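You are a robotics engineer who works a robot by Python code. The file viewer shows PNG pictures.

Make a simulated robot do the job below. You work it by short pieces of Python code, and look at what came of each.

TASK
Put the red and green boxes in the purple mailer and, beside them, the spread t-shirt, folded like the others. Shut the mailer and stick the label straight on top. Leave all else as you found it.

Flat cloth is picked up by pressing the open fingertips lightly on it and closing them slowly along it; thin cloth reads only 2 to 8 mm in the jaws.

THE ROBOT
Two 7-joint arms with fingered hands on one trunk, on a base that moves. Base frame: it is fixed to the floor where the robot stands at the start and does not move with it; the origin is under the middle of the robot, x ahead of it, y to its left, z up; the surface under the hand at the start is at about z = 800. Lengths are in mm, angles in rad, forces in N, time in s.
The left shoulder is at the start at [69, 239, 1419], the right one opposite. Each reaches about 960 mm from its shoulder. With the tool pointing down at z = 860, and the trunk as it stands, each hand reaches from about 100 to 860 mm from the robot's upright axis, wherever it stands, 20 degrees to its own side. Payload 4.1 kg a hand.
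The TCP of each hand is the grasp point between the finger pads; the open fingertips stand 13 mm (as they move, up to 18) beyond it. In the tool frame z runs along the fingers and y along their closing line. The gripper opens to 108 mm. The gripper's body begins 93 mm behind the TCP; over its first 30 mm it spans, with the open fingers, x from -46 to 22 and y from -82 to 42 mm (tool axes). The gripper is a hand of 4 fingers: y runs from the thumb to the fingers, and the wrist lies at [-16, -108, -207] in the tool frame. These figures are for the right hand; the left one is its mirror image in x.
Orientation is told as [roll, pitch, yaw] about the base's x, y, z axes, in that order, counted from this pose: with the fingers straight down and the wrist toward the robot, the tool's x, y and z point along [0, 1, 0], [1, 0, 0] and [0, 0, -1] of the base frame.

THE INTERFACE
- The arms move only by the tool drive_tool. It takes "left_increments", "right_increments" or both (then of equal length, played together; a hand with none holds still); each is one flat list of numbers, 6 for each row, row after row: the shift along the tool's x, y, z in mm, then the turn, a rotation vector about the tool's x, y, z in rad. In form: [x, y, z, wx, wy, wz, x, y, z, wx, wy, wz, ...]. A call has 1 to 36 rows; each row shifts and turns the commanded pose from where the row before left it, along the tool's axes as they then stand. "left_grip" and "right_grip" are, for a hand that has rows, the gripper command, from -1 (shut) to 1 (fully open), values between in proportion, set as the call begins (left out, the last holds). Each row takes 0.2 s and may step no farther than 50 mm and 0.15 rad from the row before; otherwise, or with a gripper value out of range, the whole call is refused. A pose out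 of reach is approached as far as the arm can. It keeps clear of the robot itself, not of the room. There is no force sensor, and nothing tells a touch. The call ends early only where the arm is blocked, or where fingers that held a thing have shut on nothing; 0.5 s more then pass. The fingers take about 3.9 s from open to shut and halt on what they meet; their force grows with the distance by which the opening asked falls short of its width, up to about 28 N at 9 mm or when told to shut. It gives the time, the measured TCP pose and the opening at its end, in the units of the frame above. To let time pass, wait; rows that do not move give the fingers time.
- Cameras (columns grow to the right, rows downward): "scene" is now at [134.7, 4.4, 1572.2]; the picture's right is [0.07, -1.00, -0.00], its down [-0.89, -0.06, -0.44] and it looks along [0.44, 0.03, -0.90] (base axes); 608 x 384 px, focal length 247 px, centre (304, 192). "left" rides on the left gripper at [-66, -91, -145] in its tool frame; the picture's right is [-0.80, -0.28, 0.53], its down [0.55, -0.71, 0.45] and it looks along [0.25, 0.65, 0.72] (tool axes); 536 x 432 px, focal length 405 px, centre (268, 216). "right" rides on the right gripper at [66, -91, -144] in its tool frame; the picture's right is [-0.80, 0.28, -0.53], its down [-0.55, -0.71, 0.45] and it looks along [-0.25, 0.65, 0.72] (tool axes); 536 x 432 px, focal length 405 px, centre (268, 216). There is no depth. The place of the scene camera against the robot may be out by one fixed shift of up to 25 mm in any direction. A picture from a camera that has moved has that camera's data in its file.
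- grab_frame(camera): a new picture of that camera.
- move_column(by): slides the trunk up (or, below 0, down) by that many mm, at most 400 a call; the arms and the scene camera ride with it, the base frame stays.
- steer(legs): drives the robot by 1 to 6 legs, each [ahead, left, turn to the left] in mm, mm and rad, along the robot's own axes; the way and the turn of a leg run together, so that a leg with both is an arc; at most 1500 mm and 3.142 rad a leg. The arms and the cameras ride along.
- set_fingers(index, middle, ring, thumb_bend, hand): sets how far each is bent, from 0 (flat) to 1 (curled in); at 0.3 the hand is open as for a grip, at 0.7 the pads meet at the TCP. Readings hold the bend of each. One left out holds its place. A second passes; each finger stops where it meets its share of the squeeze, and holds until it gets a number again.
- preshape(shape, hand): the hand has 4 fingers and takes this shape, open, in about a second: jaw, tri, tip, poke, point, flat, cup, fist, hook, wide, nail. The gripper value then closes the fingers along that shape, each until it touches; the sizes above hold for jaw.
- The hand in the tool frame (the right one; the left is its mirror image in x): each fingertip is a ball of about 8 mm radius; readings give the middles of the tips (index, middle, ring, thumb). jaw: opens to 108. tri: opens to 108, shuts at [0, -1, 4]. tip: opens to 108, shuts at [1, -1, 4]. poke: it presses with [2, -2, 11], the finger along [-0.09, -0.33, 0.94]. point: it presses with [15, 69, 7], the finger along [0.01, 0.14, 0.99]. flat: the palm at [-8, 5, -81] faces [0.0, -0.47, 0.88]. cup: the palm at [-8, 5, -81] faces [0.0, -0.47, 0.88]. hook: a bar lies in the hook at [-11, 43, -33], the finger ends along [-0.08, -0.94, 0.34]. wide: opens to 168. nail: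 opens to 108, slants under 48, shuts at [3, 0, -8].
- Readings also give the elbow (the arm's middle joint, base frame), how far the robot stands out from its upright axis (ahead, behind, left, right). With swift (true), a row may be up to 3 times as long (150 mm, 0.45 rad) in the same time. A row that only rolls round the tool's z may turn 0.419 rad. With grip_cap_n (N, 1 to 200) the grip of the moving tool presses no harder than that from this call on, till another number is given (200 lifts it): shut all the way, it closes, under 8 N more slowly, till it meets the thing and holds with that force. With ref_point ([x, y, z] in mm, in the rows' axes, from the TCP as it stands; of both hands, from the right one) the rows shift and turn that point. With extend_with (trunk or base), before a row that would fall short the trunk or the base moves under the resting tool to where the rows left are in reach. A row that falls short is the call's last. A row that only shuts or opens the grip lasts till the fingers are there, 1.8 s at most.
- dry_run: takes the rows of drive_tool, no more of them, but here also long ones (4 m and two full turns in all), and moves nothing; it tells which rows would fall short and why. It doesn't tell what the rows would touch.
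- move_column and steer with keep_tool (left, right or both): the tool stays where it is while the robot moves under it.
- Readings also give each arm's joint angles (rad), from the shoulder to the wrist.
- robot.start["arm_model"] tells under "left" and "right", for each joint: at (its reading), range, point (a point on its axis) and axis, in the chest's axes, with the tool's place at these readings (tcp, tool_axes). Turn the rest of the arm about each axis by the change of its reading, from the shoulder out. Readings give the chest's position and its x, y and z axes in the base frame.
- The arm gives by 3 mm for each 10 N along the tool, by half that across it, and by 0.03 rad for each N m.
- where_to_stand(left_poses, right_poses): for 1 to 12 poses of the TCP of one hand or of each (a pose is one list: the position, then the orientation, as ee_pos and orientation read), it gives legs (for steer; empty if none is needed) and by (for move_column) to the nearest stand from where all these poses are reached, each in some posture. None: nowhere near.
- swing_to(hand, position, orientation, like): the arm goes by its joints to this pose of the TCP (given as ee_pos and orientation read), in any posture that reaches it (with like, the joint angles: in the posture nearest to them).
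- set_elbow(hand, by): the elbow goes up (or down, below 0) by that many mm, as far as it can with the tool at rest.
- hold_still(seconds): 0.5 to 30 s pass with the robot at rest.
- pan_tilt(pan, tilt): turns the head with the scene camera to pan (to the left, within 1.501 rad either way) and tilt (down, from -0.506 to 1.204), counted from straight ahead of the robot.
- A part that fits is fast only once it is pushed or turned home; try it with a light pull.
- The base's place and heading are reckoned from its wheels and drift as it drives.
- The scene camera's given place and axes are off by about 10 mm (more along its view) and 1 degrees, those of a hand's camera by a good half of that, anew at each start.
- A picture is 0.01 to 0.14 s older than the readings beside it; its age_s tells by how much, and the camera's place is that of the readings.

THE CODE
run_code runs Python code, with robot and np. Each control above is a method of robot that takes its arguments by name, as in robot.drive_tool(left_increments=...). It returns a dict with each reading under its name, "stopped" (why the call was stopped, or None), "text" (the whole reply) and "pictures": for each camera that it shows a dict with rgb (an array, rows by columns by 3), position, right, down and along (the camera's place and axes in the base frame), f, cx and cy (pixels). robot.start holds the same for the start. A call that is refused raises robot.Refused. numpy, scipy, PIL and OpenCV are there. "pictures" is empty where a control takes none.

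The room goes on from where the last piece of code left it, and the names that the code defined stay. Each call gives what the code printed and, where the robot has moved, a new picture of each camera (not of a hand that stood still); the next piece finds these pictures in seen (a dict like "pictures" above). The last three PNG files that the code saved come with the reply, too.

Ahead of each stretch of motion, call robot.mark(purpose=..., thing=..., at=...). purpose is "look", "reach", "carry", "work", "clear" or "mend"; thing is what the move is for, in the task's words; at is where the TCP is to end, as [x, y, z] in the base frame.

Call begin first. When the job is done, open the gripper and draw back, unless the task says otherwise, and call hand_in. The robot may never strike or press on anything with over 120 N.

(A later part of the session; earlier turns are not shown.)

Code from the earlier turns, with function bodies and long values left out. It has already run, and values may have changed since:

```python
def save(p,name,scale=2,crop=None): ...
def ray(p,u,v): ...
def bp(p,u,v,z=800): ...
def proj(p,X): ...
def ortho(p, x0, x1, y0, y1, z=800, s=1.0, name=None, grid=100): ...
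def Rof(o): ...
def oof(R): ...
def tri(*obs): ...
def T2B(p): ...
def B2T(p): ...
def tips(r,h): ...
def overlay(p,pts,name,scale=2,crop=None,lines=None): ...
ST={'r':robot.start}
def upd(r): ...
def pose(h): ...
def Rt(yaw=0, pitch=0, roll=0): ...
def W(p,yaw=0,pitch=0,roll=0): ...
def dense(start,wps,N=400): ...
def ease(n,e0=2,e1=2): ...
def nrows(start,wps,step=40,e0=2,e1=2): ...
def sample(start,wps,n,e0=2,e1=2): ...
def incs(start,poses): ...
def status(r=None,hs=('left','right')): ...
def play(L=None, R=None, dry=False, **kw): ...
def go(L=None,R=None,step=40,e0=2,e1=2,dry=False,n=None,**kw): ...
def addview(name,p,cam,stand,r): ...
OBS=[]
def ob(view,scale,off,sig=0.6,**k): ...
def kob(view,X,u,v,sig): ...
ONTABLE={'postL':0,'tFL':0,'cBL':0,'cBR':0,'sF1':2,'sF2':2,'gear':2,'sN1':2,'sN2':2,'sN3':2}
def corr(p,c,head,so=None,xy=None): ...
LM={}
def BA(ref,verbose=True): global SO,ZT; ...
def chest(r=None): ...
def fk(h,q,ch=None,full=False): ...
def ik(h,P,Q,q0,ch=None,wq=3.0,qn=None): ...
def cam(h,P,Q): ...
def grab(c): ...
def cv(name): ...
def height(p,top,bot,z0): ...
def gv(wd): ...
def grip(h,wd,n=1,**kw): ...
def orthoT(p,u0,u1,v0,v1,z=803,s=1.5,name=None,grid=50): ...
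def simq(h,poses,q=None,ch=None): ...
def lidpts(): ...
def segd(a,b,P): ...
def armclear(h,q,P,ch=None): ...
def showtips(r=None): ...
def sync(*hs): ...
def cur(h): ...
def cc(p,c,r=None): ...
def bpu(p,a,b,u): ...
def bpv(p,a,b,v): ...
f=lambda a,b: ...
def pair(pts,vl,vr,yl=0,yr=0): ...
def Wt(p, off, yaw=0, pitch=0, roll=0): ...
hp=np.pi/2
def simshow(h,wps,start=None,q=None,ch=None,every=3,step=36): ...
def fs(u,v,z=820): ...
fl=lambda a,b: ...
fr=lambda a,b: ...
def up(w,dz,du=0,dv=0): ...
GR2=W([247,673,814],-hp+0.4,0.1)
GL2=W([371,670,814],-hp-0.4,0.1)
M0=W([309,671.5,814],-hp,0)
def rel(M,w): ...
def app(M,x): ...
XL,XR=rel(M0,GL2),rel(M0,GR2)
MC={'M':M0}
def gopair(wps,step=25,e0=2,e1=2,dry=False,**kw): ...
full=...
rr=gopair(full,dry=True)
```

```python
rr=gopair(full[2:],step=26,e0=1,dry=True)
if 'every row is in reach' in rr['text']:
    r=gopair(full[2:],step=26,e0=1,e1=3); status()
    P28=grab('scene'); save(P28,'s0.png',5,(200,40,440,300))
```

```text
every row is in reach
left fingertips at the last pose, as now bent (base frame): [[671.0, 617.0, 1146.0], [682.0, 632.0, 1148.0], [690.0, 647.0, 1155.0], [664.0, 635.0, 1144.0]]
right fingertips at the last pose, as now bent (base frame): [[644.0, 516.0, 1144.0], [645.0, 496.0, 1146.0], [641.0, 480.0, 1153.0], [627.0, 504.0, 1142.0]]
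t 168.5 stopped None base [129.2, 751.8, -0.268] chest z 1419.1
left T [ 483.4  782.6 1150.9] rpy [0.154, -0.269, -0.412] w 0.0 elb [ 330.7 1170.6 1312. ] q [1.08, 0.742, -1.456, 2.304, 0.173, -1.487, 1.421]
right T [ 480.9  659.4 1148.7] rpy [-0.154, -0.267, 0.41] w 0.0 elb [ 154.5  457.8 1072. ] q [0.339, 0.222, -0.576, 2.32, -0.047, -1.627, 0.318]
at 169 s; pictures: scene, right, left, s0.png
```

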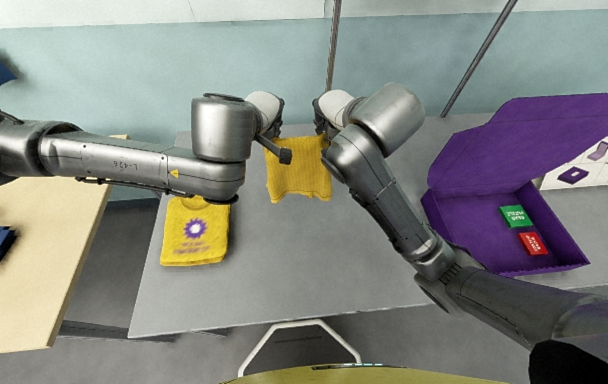

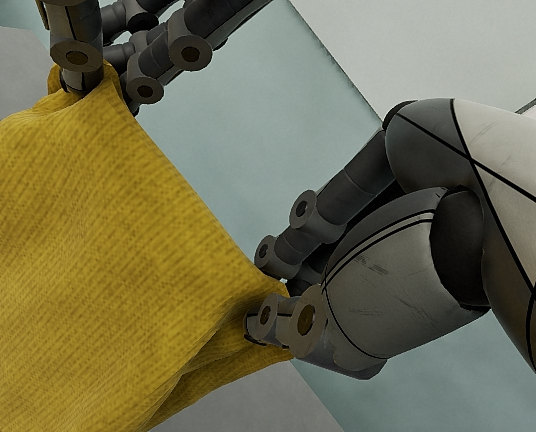

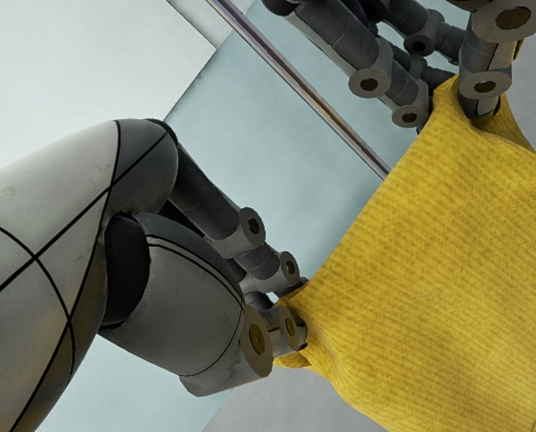

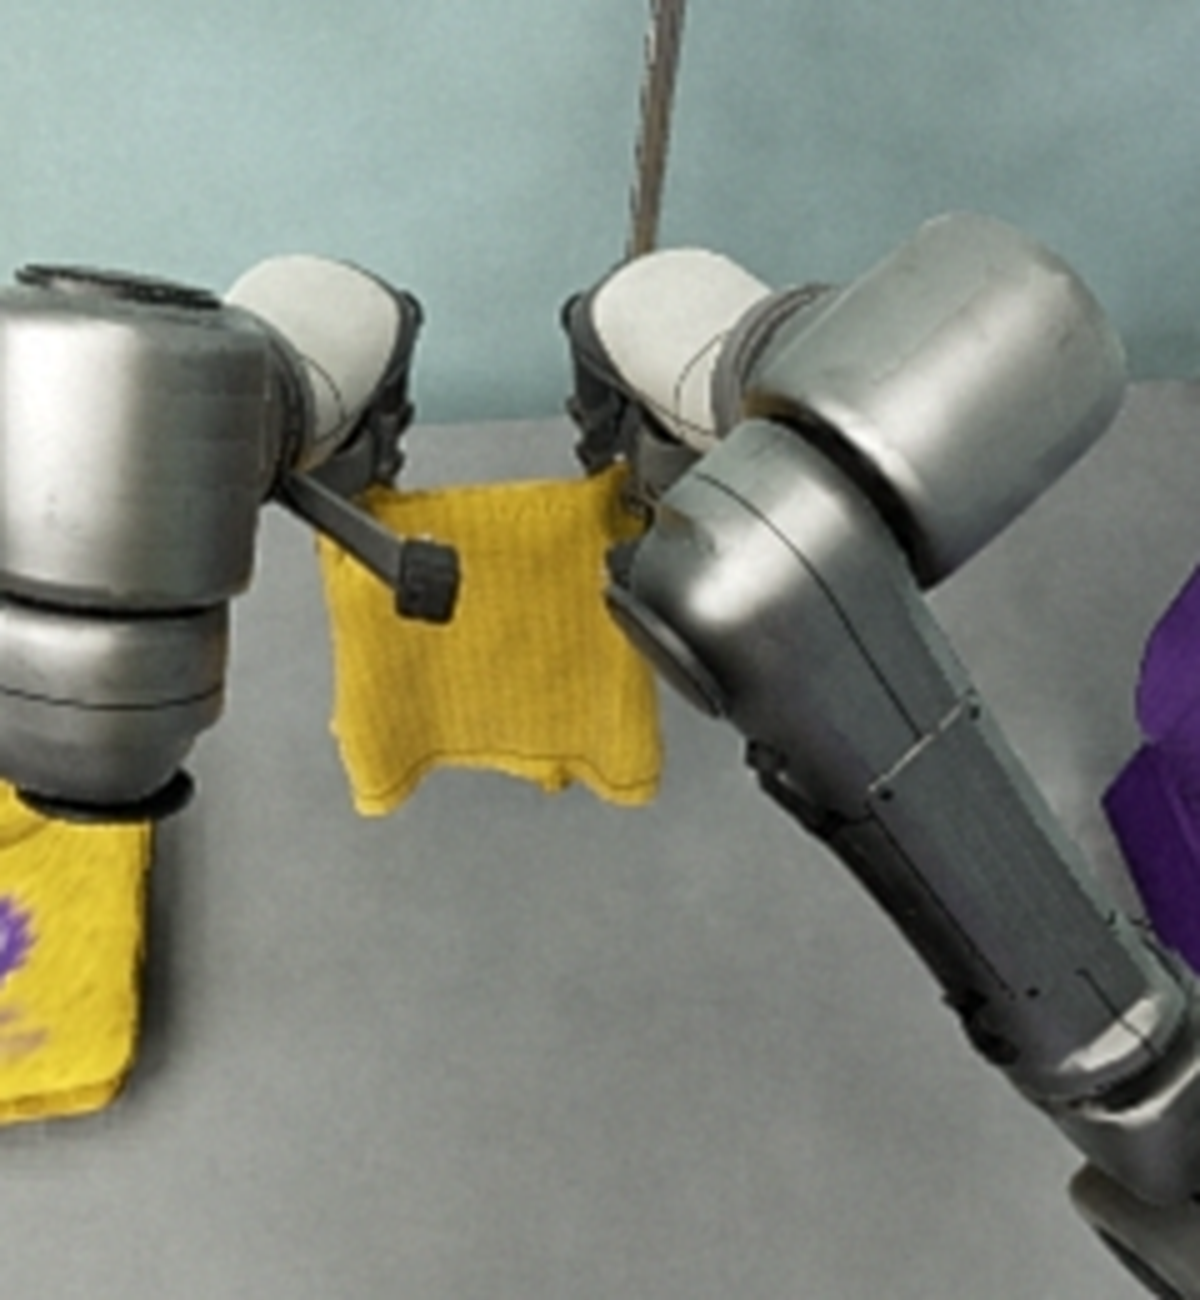

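```python
c=cc(P28,'scene'); f=lambda a,b:(a/5+200,b/5+40)
for n,(a,b) in dict(hemL=(372,815),hemR=(640,805),hemM=(460,762),col=(553,792),top=(500,485)).items():
    print(n,[bpu(c,*f(a,b),u) for u in (420,450,480)])
r=upd(robot.steer(legs=[[-108,-190,0],[0,-440,0]])); sync(); status(); print(B2T(r['robot x, y, heading'][:2]+[0]))
P29=grab('scene'); r29=ST['r']; save(P29,'s0.png',3)
```

```text
hemL [array([420. , 793.3, 963.4]), array([450. , 796.9, 912.7]), array([480. , 800.5, 862. ])]
hemR [array([420. , 643.9, 952.4]), array([450. , 634.6, 900.7]), array([480. , 625.3, 849.1])]
hemM [array([ 420. ,  743.6, 1010.5]), array([450. , 743. , 963.8]), array([480. , 742.3, 917.2])]
col [array([420. , 693.9, 973.5]), array([450. , 688.9, 923.7]), array([480. , 683.9, 873.9])]
top [array([ 420. ,  722.5, 1205.8]), array([ 450.,  720., 1176.]), array([ 480. ,  717.5, 1146.3])]
t 173.6 stopped None base [-140.9, 161.2, -0.264] chest z 1419.1
left T [ 378.7  147.1 1151.2] rpy [0.157, -0.274, -0.407] w 0.0 elb [ 225.6  534.5 1311. ] q [1.079, 0.74, -1.457, 2.304, 0.162, -1.494, 1.424]
right T [ 376.3   23.8 1148.5] rpy [-0.154, -0.269, 0.411] w 0.0 elb [  49.3 -178.3 1072. ] q [0.339, 0.222, -0.574, 2.32, -0.045, -1.625, 0.318]
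[-178.8  117.8    0. ]
at 174 s; pictures: scene, right, left, s0.png
```

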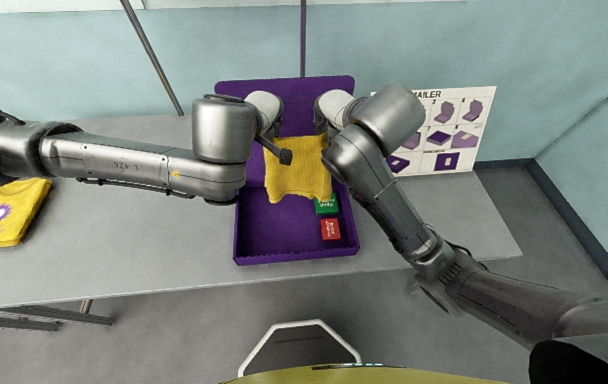

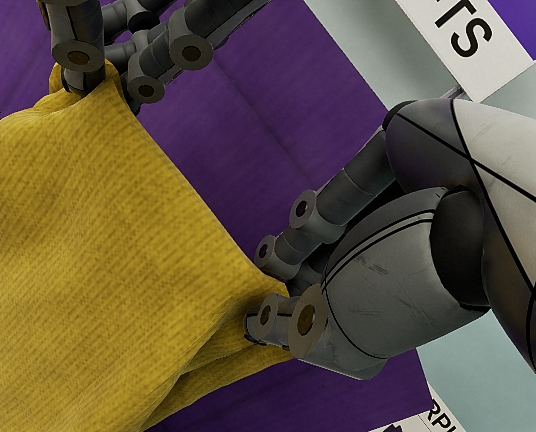

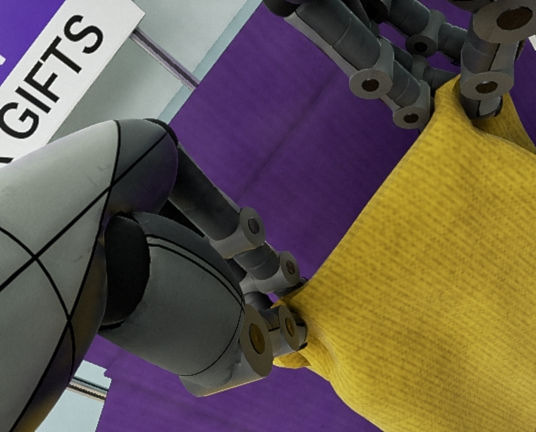

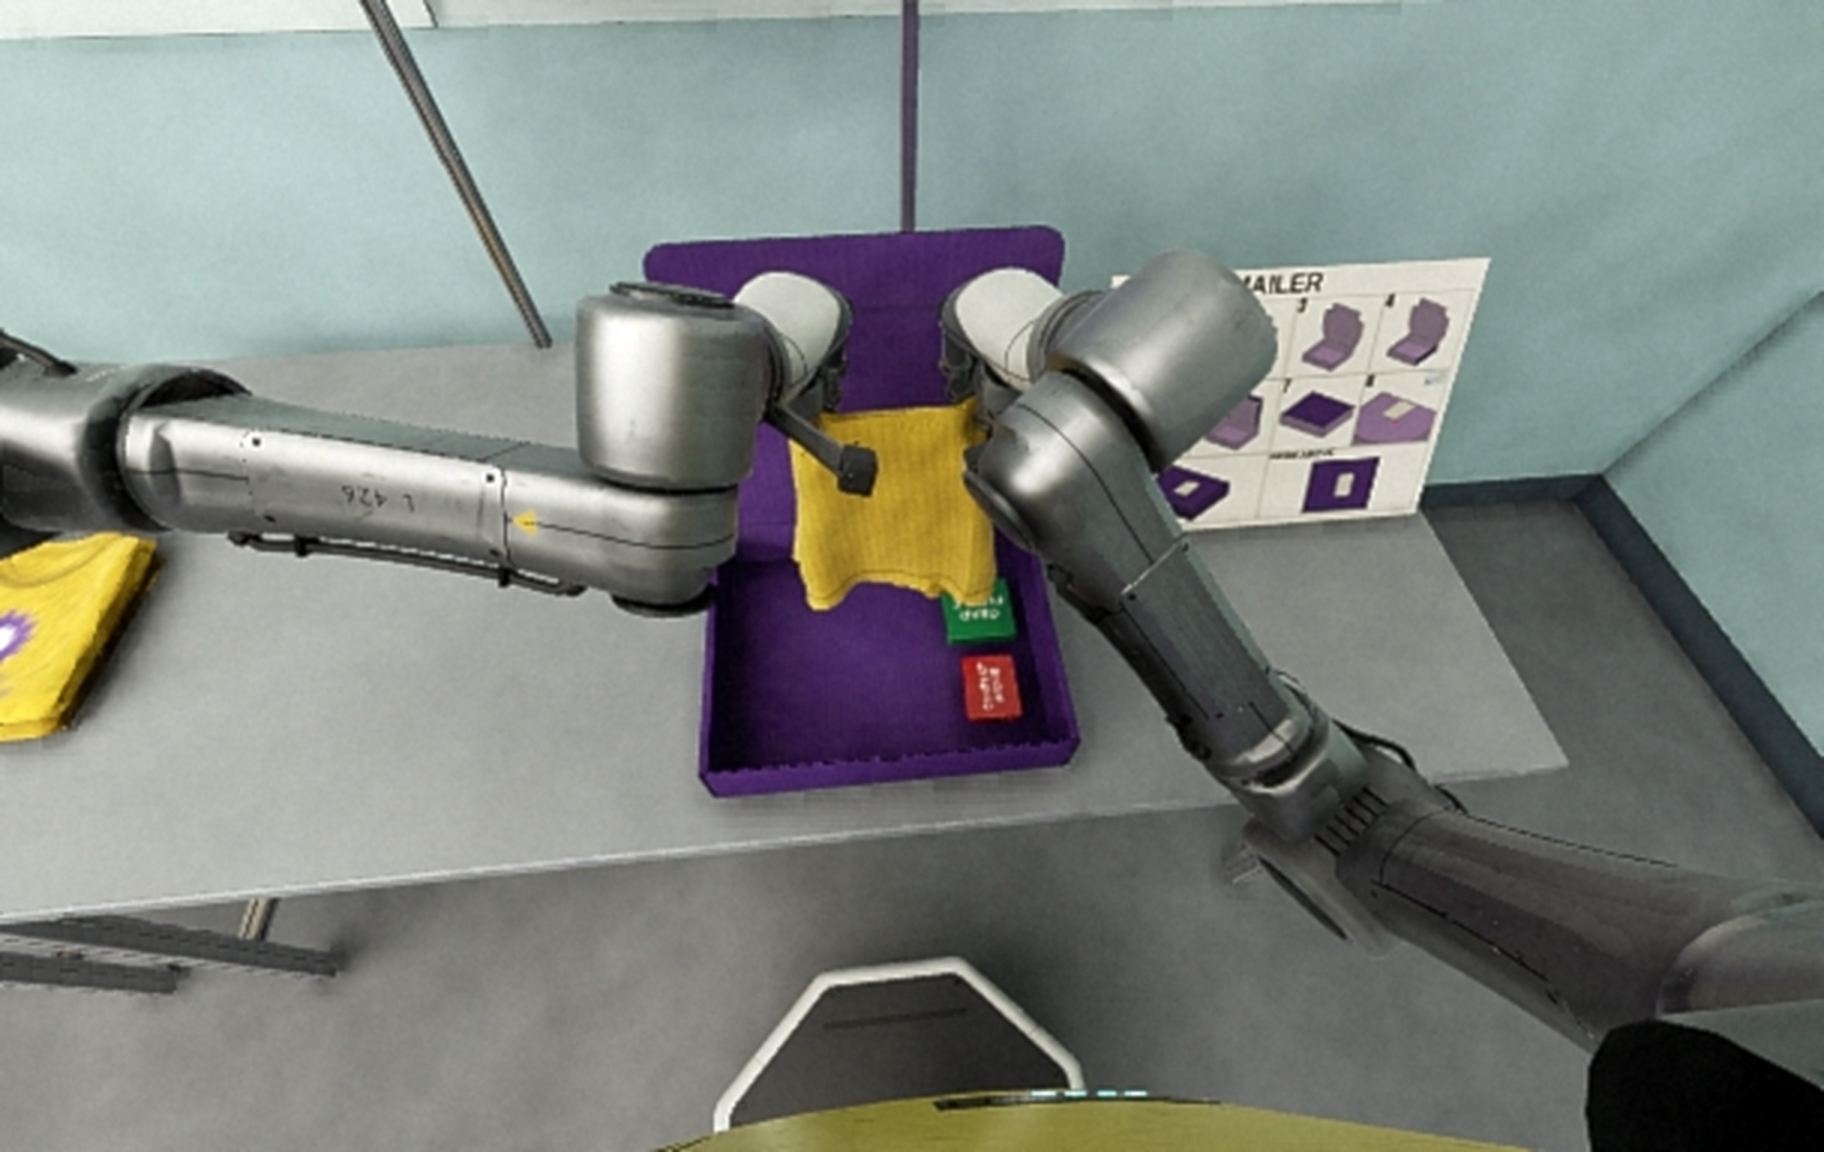

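```python
addview('P29',P29,'scene',3,r29)
ob('P29',3,(0,0),postL=(545,345),cTR=(1490,257),cBR=(1418,513),aTL=(1314,461),aTR=(1379,457),aBR=(1366,508),aBL=(1303,513),mNLb=(715,797),mNL=(698,773),mNR=(1081,741),mNRb=(1069,764),tNR=(1567,766))
ob('P2',5,(180,80),mNRb=(782,964),tNR=(1648,958))
ONTABLE.update(mNRb=0,tNR=0)
OBS[:]=[o for o in OBS if not (o[0]=='P8' and o[1]=='mNL')]
BA(3)
for n in ('mNL','mNR','mNLb','mNRb','mFL','mFR','mFLb','lcl','lcr','lft','rft','cBL','cTR'): print(n,B2T(LM[n]))
c=cv('P29'); print('green',[B2T(bp(c,a/3,b/3,819)) for a,b in [(948,636),(1016,633)]],'red',[B2T(bp(c,a/3,b/3,819)) for a,b in [(963,659),(1013,656),(1022,713),(970,716)]])
pl,pr=pose('left'),pose('right')
MC['M']=W(B2T((pl[0]+pr[0])/2),0.004,-0.4); XL,XR=rel(MC['M'],pl),rel(MC['M'],pr); print(XL[0],XR[0])
lay=[W([430,145,1115],0,-0.6),W([456,157,1080],0,-0.68),W([445,157,1052],0,-0.68),W([400,157,1034],0,-0.7),W([345,157,1000],0,-0.72),W([280,157,945],0,-0.75),W([235,157,895],0,-0.75)]
rr=gopair(lay,dry=True)
```

```text
scene [-4.4 -0.9 22.2] [0.18, 0.47, -0.5] [-11.2   2.4 -13.7]
left [-2.3 -4.5 -7. ] [-0.07, -0.73, 0.13] [0. 0. 0.]
right [-1.9 -0.8 -0.2] [0.28, 0.11, 0.19] [0. 0. 0.]
table z 801.0640043381778 {0: [1.7164, 2.1014, -0.0005], 1: [0.1839, -1.2785, -0.0049], 2: [2.782, -3.4654, -0.0035], 3: [-0.0, 0.0, 0.0]}
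rms 0.6588171308547399 big [('P1', 'mFR', [-1.5, -2.1]), ('PR2', 'cBR', [2.0, -0.4]), ('PL2', 'gear', [-0.4, 3.2]), ('P8', 'sF1', [-2.5, -0.3]), ('P8', 'lcl', [-0.1, -2.4])]
known [('PR2', [-0.8, -0.9]), ('PR2', [1.4, 0.2]), ('PR2', [0.6, 1.3]), ('PL2', [-1.6, -0.4]), ('PL2', [1.0, 0.9]), ('PL2', [0.1, -0.9]), ('P2', [-0.1, 0.8]), ('P2', [0.6, -0.5]), ('P2', [1.0, 0.2]), ('P2', [1.0, -0.5]), ('PR4', [-0.5, -0.5]), ('PR4', [-0.0, 1.0]), ('PR4', [-1.2, -0.7])]
mNL [201.4 283.3 873.7]
mNR [202.9 -75.1 870.6]
mNLb [202.4 284.5 801.3]
mNRb [204.1 -77.5 801.1]
mFL [484.9 286.  875.2]
mFR [484.1 -73.8 875.5]
mFLb [487.  283.1 801.1]
lcl [ 488.7  273.4 1150.2]
lcr [ 492.5  -62.9 1146.6]
lft [ 484.8  336.  1124.8]
rft [ 485.6 -123.6 1125.8]
cBL [ 486.8 -167.   801.6]
cTR [ 640.5 -587.7 1062. ]
green [array([353.5,  31.5, 819. ]), array([350.9, -44.8, 819. ])] red [array([323.9,  18.5, 819. ]), array([322.8, -36.7, 819. ]), array([256.2, -35.2, 819. ]), array([257.6,  19.7, 819. ])]
[61.6  1.9 -0.7] [-61.6  -1.9   0.7]
every row is in reach
left fingertips at the last pose, as now bent (base frame): [[284.0, 138.0, 892.0], [294.0, 154.0, 896.0], [300.0, 170.0, 904.0], [280.0, 155.0, 887.0]]
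right fingertips at the last pose, as now bent (base frame): [[258.0, 39.0, 890.0], [258.0, 19.0, 894.0], [251.0, 3.0, 901.0], [243.0, 28.0, 885.0]]
at 174 s; pictures: scene
```

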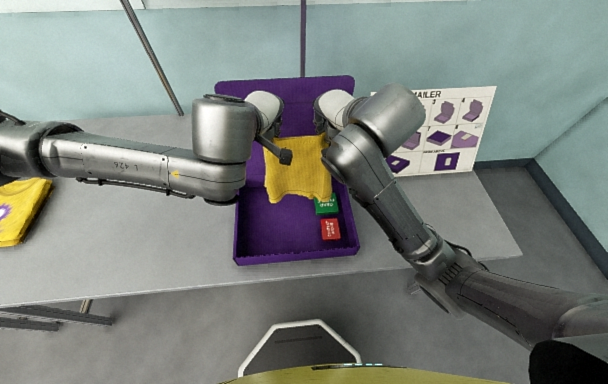

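```python
lay=[W([430,138,1115],0,-0.6),W([457,148,1080],0,-0.68),W([452,148,1056],0,-0.68),W([410,148,1038],0,-0.7),W([372,148,1020],0,-0.71)]
r=gopair(lay,step=18,e0=2,e1=1); status()
P30=grab('scene'); save(P30,'s0.png',7,(190,110,390,280))
```

```text
t 177.2 stopped None base [-140.9, 161.3, -0.264] chest z 1419.6
left T [ 372.7  210.8 1022.1] rpy [0.293, -0.562, -0.461] w 0.0 elb [ 129.6  581.6 1213. ] q [0.707, 0.787, -1.595, 2.016, -0.625, -1.253, 1.576]
right T [ 370.7   88.1 1018.1] rpy [-0.295, -0.546, 0.464] w 0.0 elb [ -61.7 -182.  1044. ] q [0.065, 0.225, -0.834, 1.927, -0.686, -0.89, 0.667]
at 177 s; pictures: scene, right, left, s0.png
```

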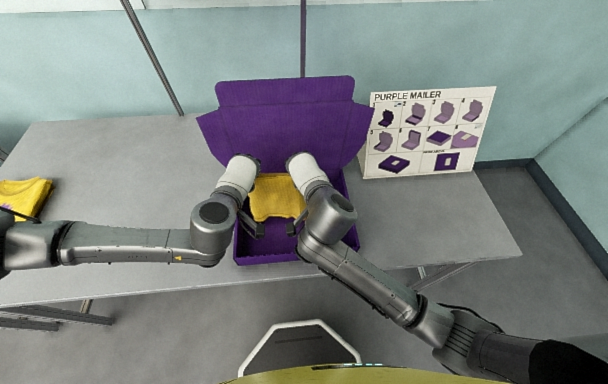

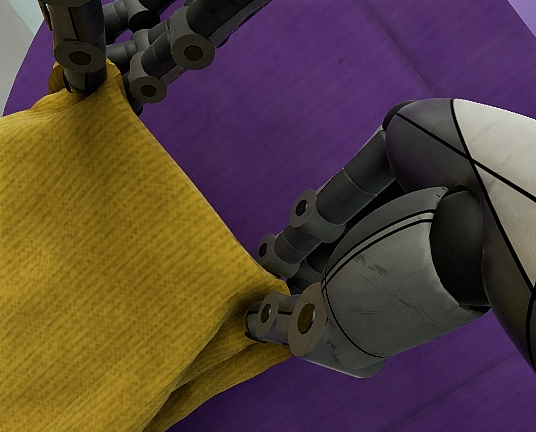

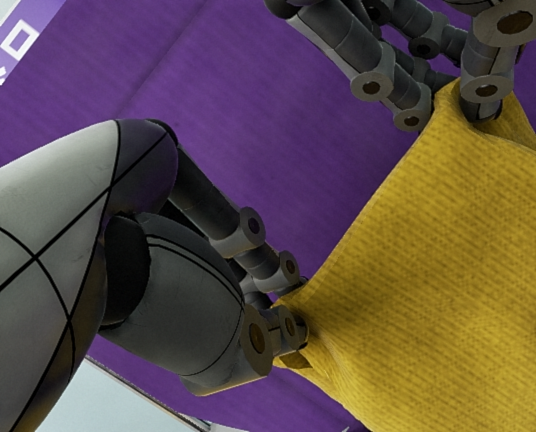

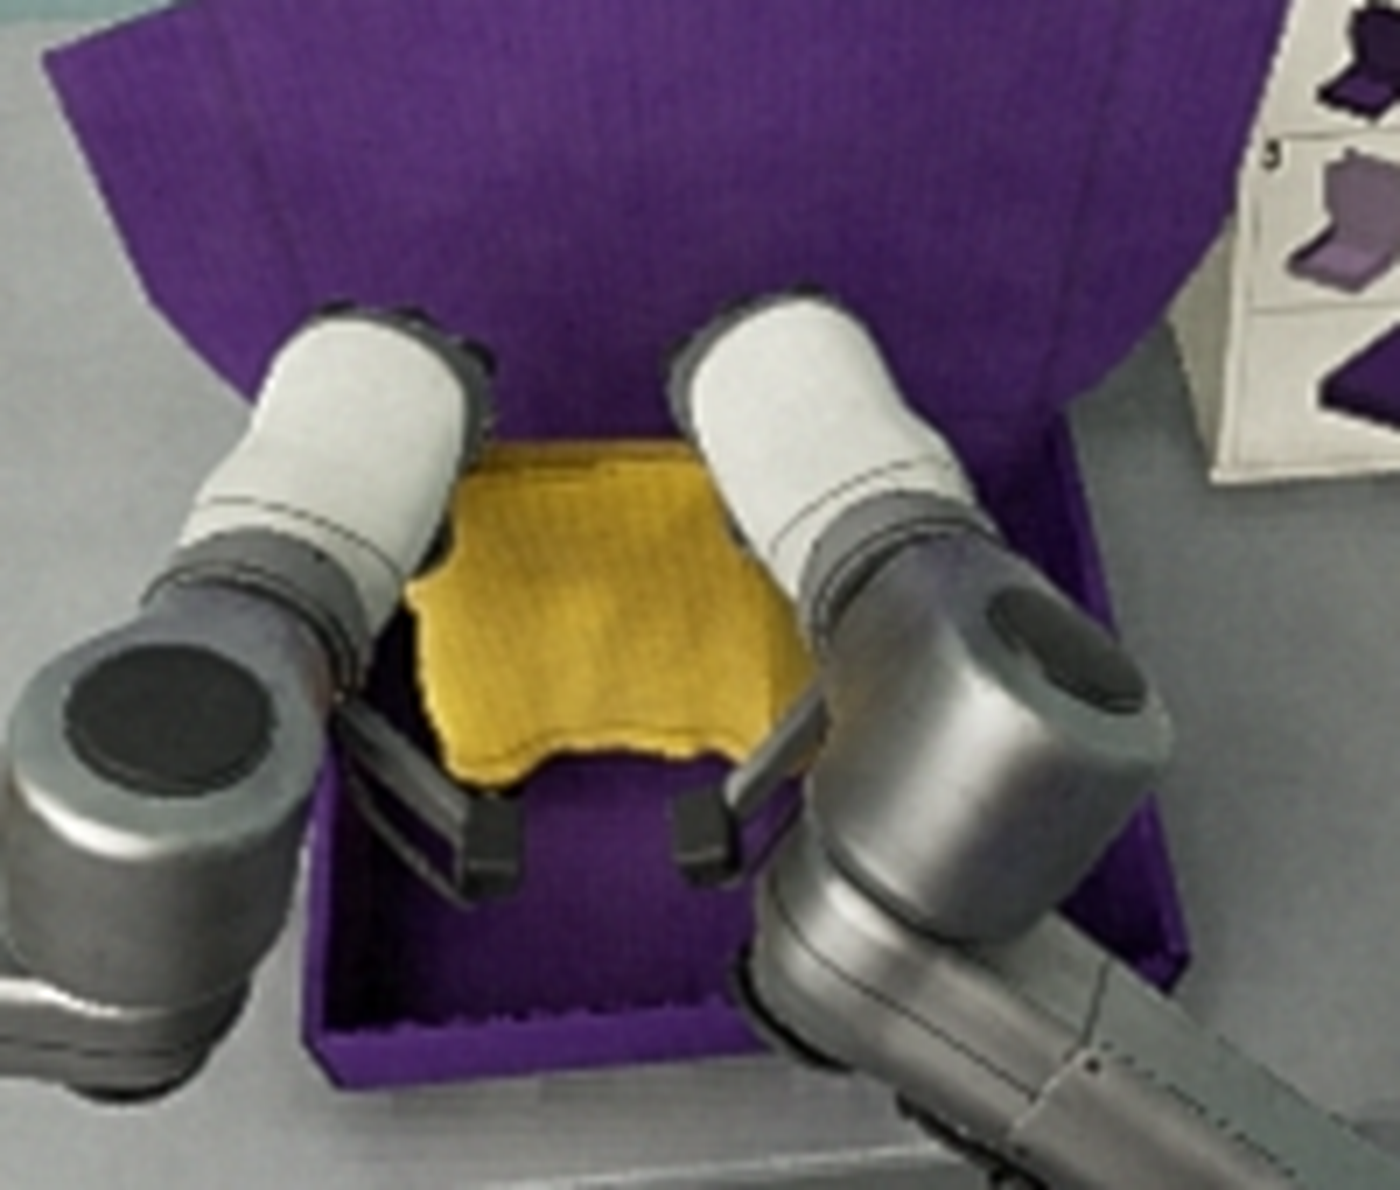

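```python
lay=[W([395,148,1048],0,-0.7),W([440,148,1055],0,-0.7),W([456,148,1040],0,-0.7),W([447,148,1017],0,-0.7),W([405,148,996],0,-0.72),W([362,148,972],0,-0.74)]
r=gopair(lay,step=16,e0=2,e1=1); status()
P31=grab('scene'); save(P31,'s0.png',7,(190,110,390,280))
```

```text
t 182.6 stopped None base [-140.9, 161.3, -0.264] chest z 1419.1
left T [362.7 210.1 974.3] rpy [0.312, -0.581, -0.477] w 0.0 elb [ 111.1  573.4 1186. ] q [0.632, 0.744, -1.611, 1.887, -0.754, -1.206, 1.646]
right T [361.   88.1 969.6] rpy [-0.312, -0.574, 0.472] w 0.0 elb [ -90.1 -180.6 1040. ] q [-0.007, 0.216, -0.819, 1.787, -0.873, -0.721, 0.827]
at 183 s; pictures: scene, right, left, s0.png
```

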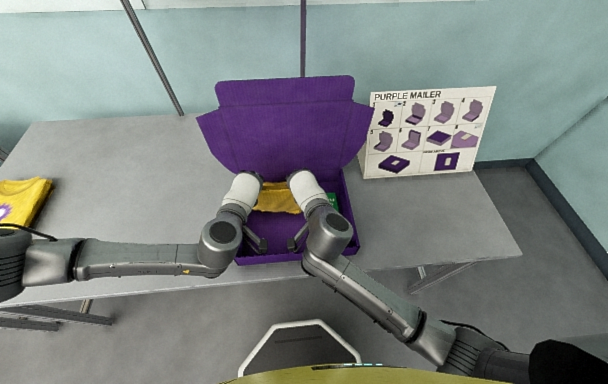

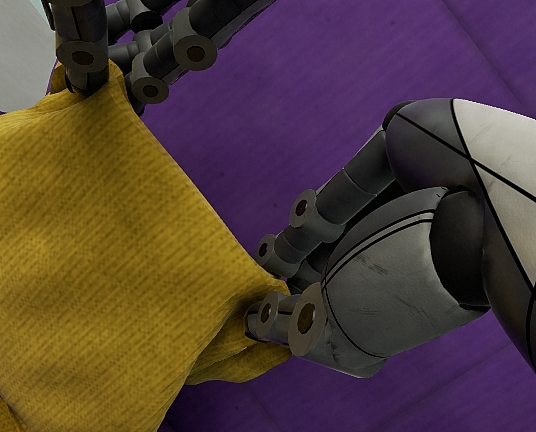

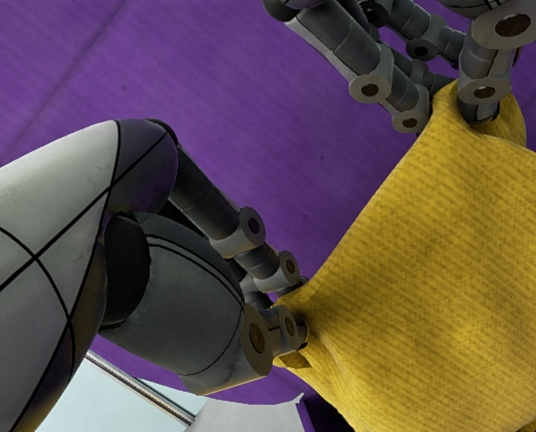

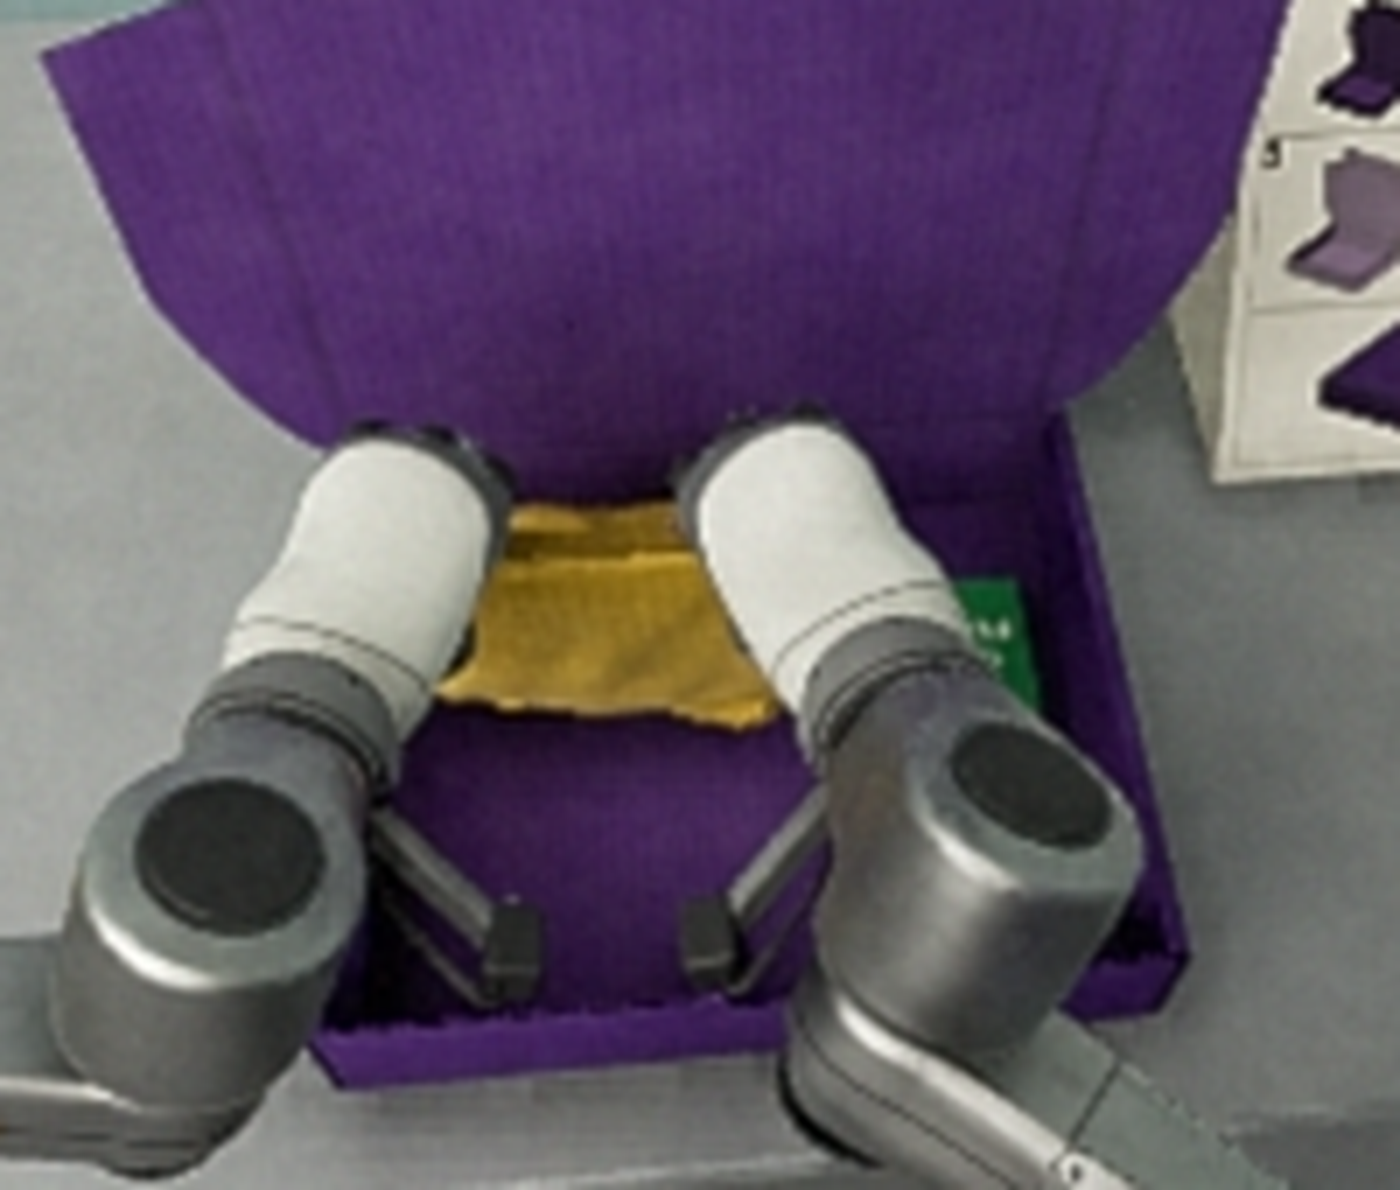

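```python
lay=[W([305,148,928],0,-0.75),W([258,148,882],0,-0.75)]
r=gopair(lay,step=16,e0=1,e1=2); status(); showtips()
P32=grab('scene'); orthoT(cc(P32,'scene'),160,520,-100,320,825,3,'s0.png');
```

```text
t 186.0 stopped None base [-140.9, 161.3, -0.264] chest z 1419.6
left T [259.3 210.4 883.8] rpy [0.321, -0.59, -0.477] w 0.0 elb [  48.3  560.2 1132. ] q [0.436, 0.663, -1.719, 1.733, -1.016, -1.288, 1.784]
right T [256.8  87.9 880.2] rpy [-0.318, -0.581, 0.474] w 0.0 elb [-184.6 -183.9 1048.1] q [-0.244, 0.23, -0.817, 1.627, -1.442, -0.545, 1.321]
left tips [[261.0, 199.6, 879.4], [265.3, 218.4, 882.4], [267.7, 235.4, 891.1], [252.6, 214.7, 875.0]] tool [[-10.6, 2.9, 4.1], [8.7, 0.6, 5.1], [27.4, 0.7, 0.4], [-0.2, -11.5, 3.0]]
right tips [[262.3, 99.5, 876.5], [267.8, 80.4, 880.2], [263.5, 62.7, 887.1], [251.3, 85.1, 871.9]] tool [[10.2, 6.5, 5.8], [-10.0, 5.4, 7.0], [-26.9, -0.8, -0.4], [1.2, -9.7, 3.4]]
at 186 s; pictures: scene, right, left, s0.png
```

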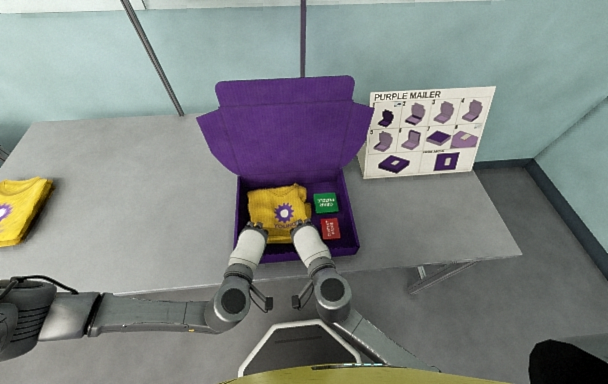

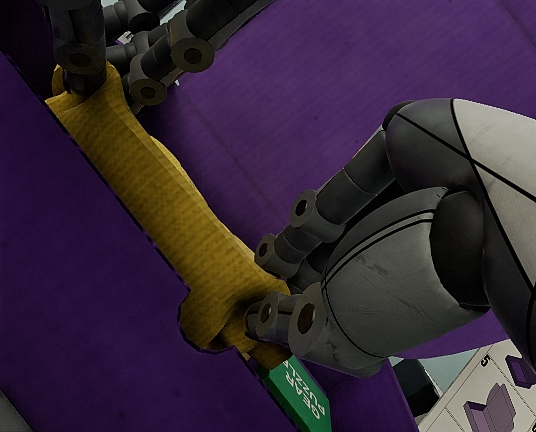

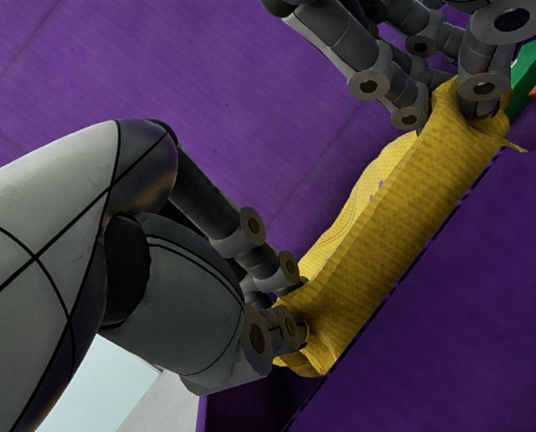

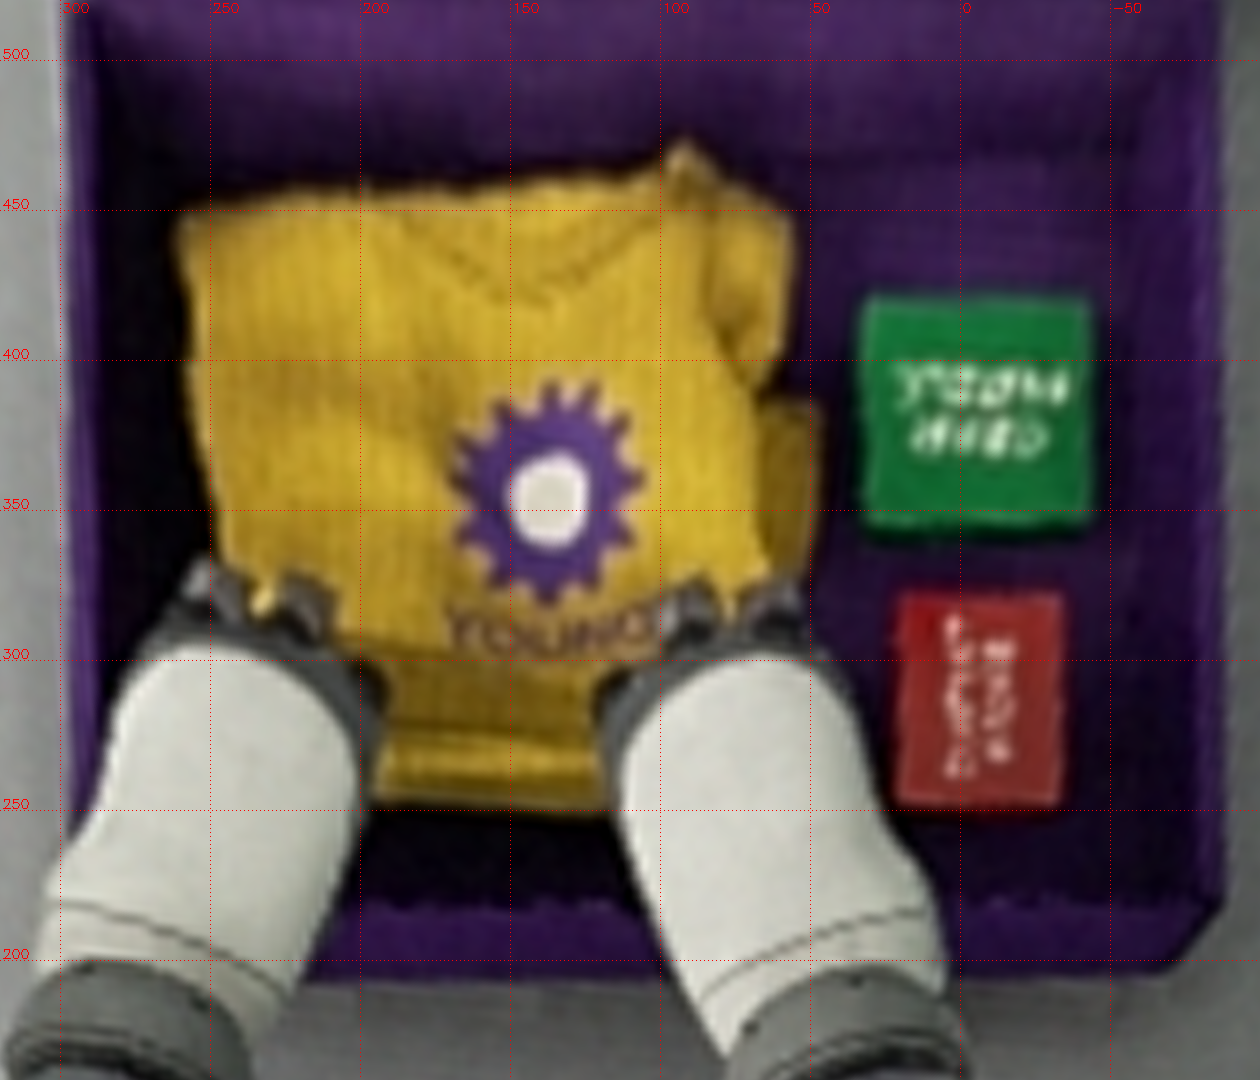

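```python
PL32=seen['left'];PR32=seen['right'];r32=ST['r']
save(P32,'s0.png',12,(230,165,360,270))
save(PL32,'s1.png',4,(230,50,536,400))
save(PR32,'s2.png',4,(30,50,360,420))
```

```text
at 186 s; pictures: s0.png, s1.png, s2.png
```

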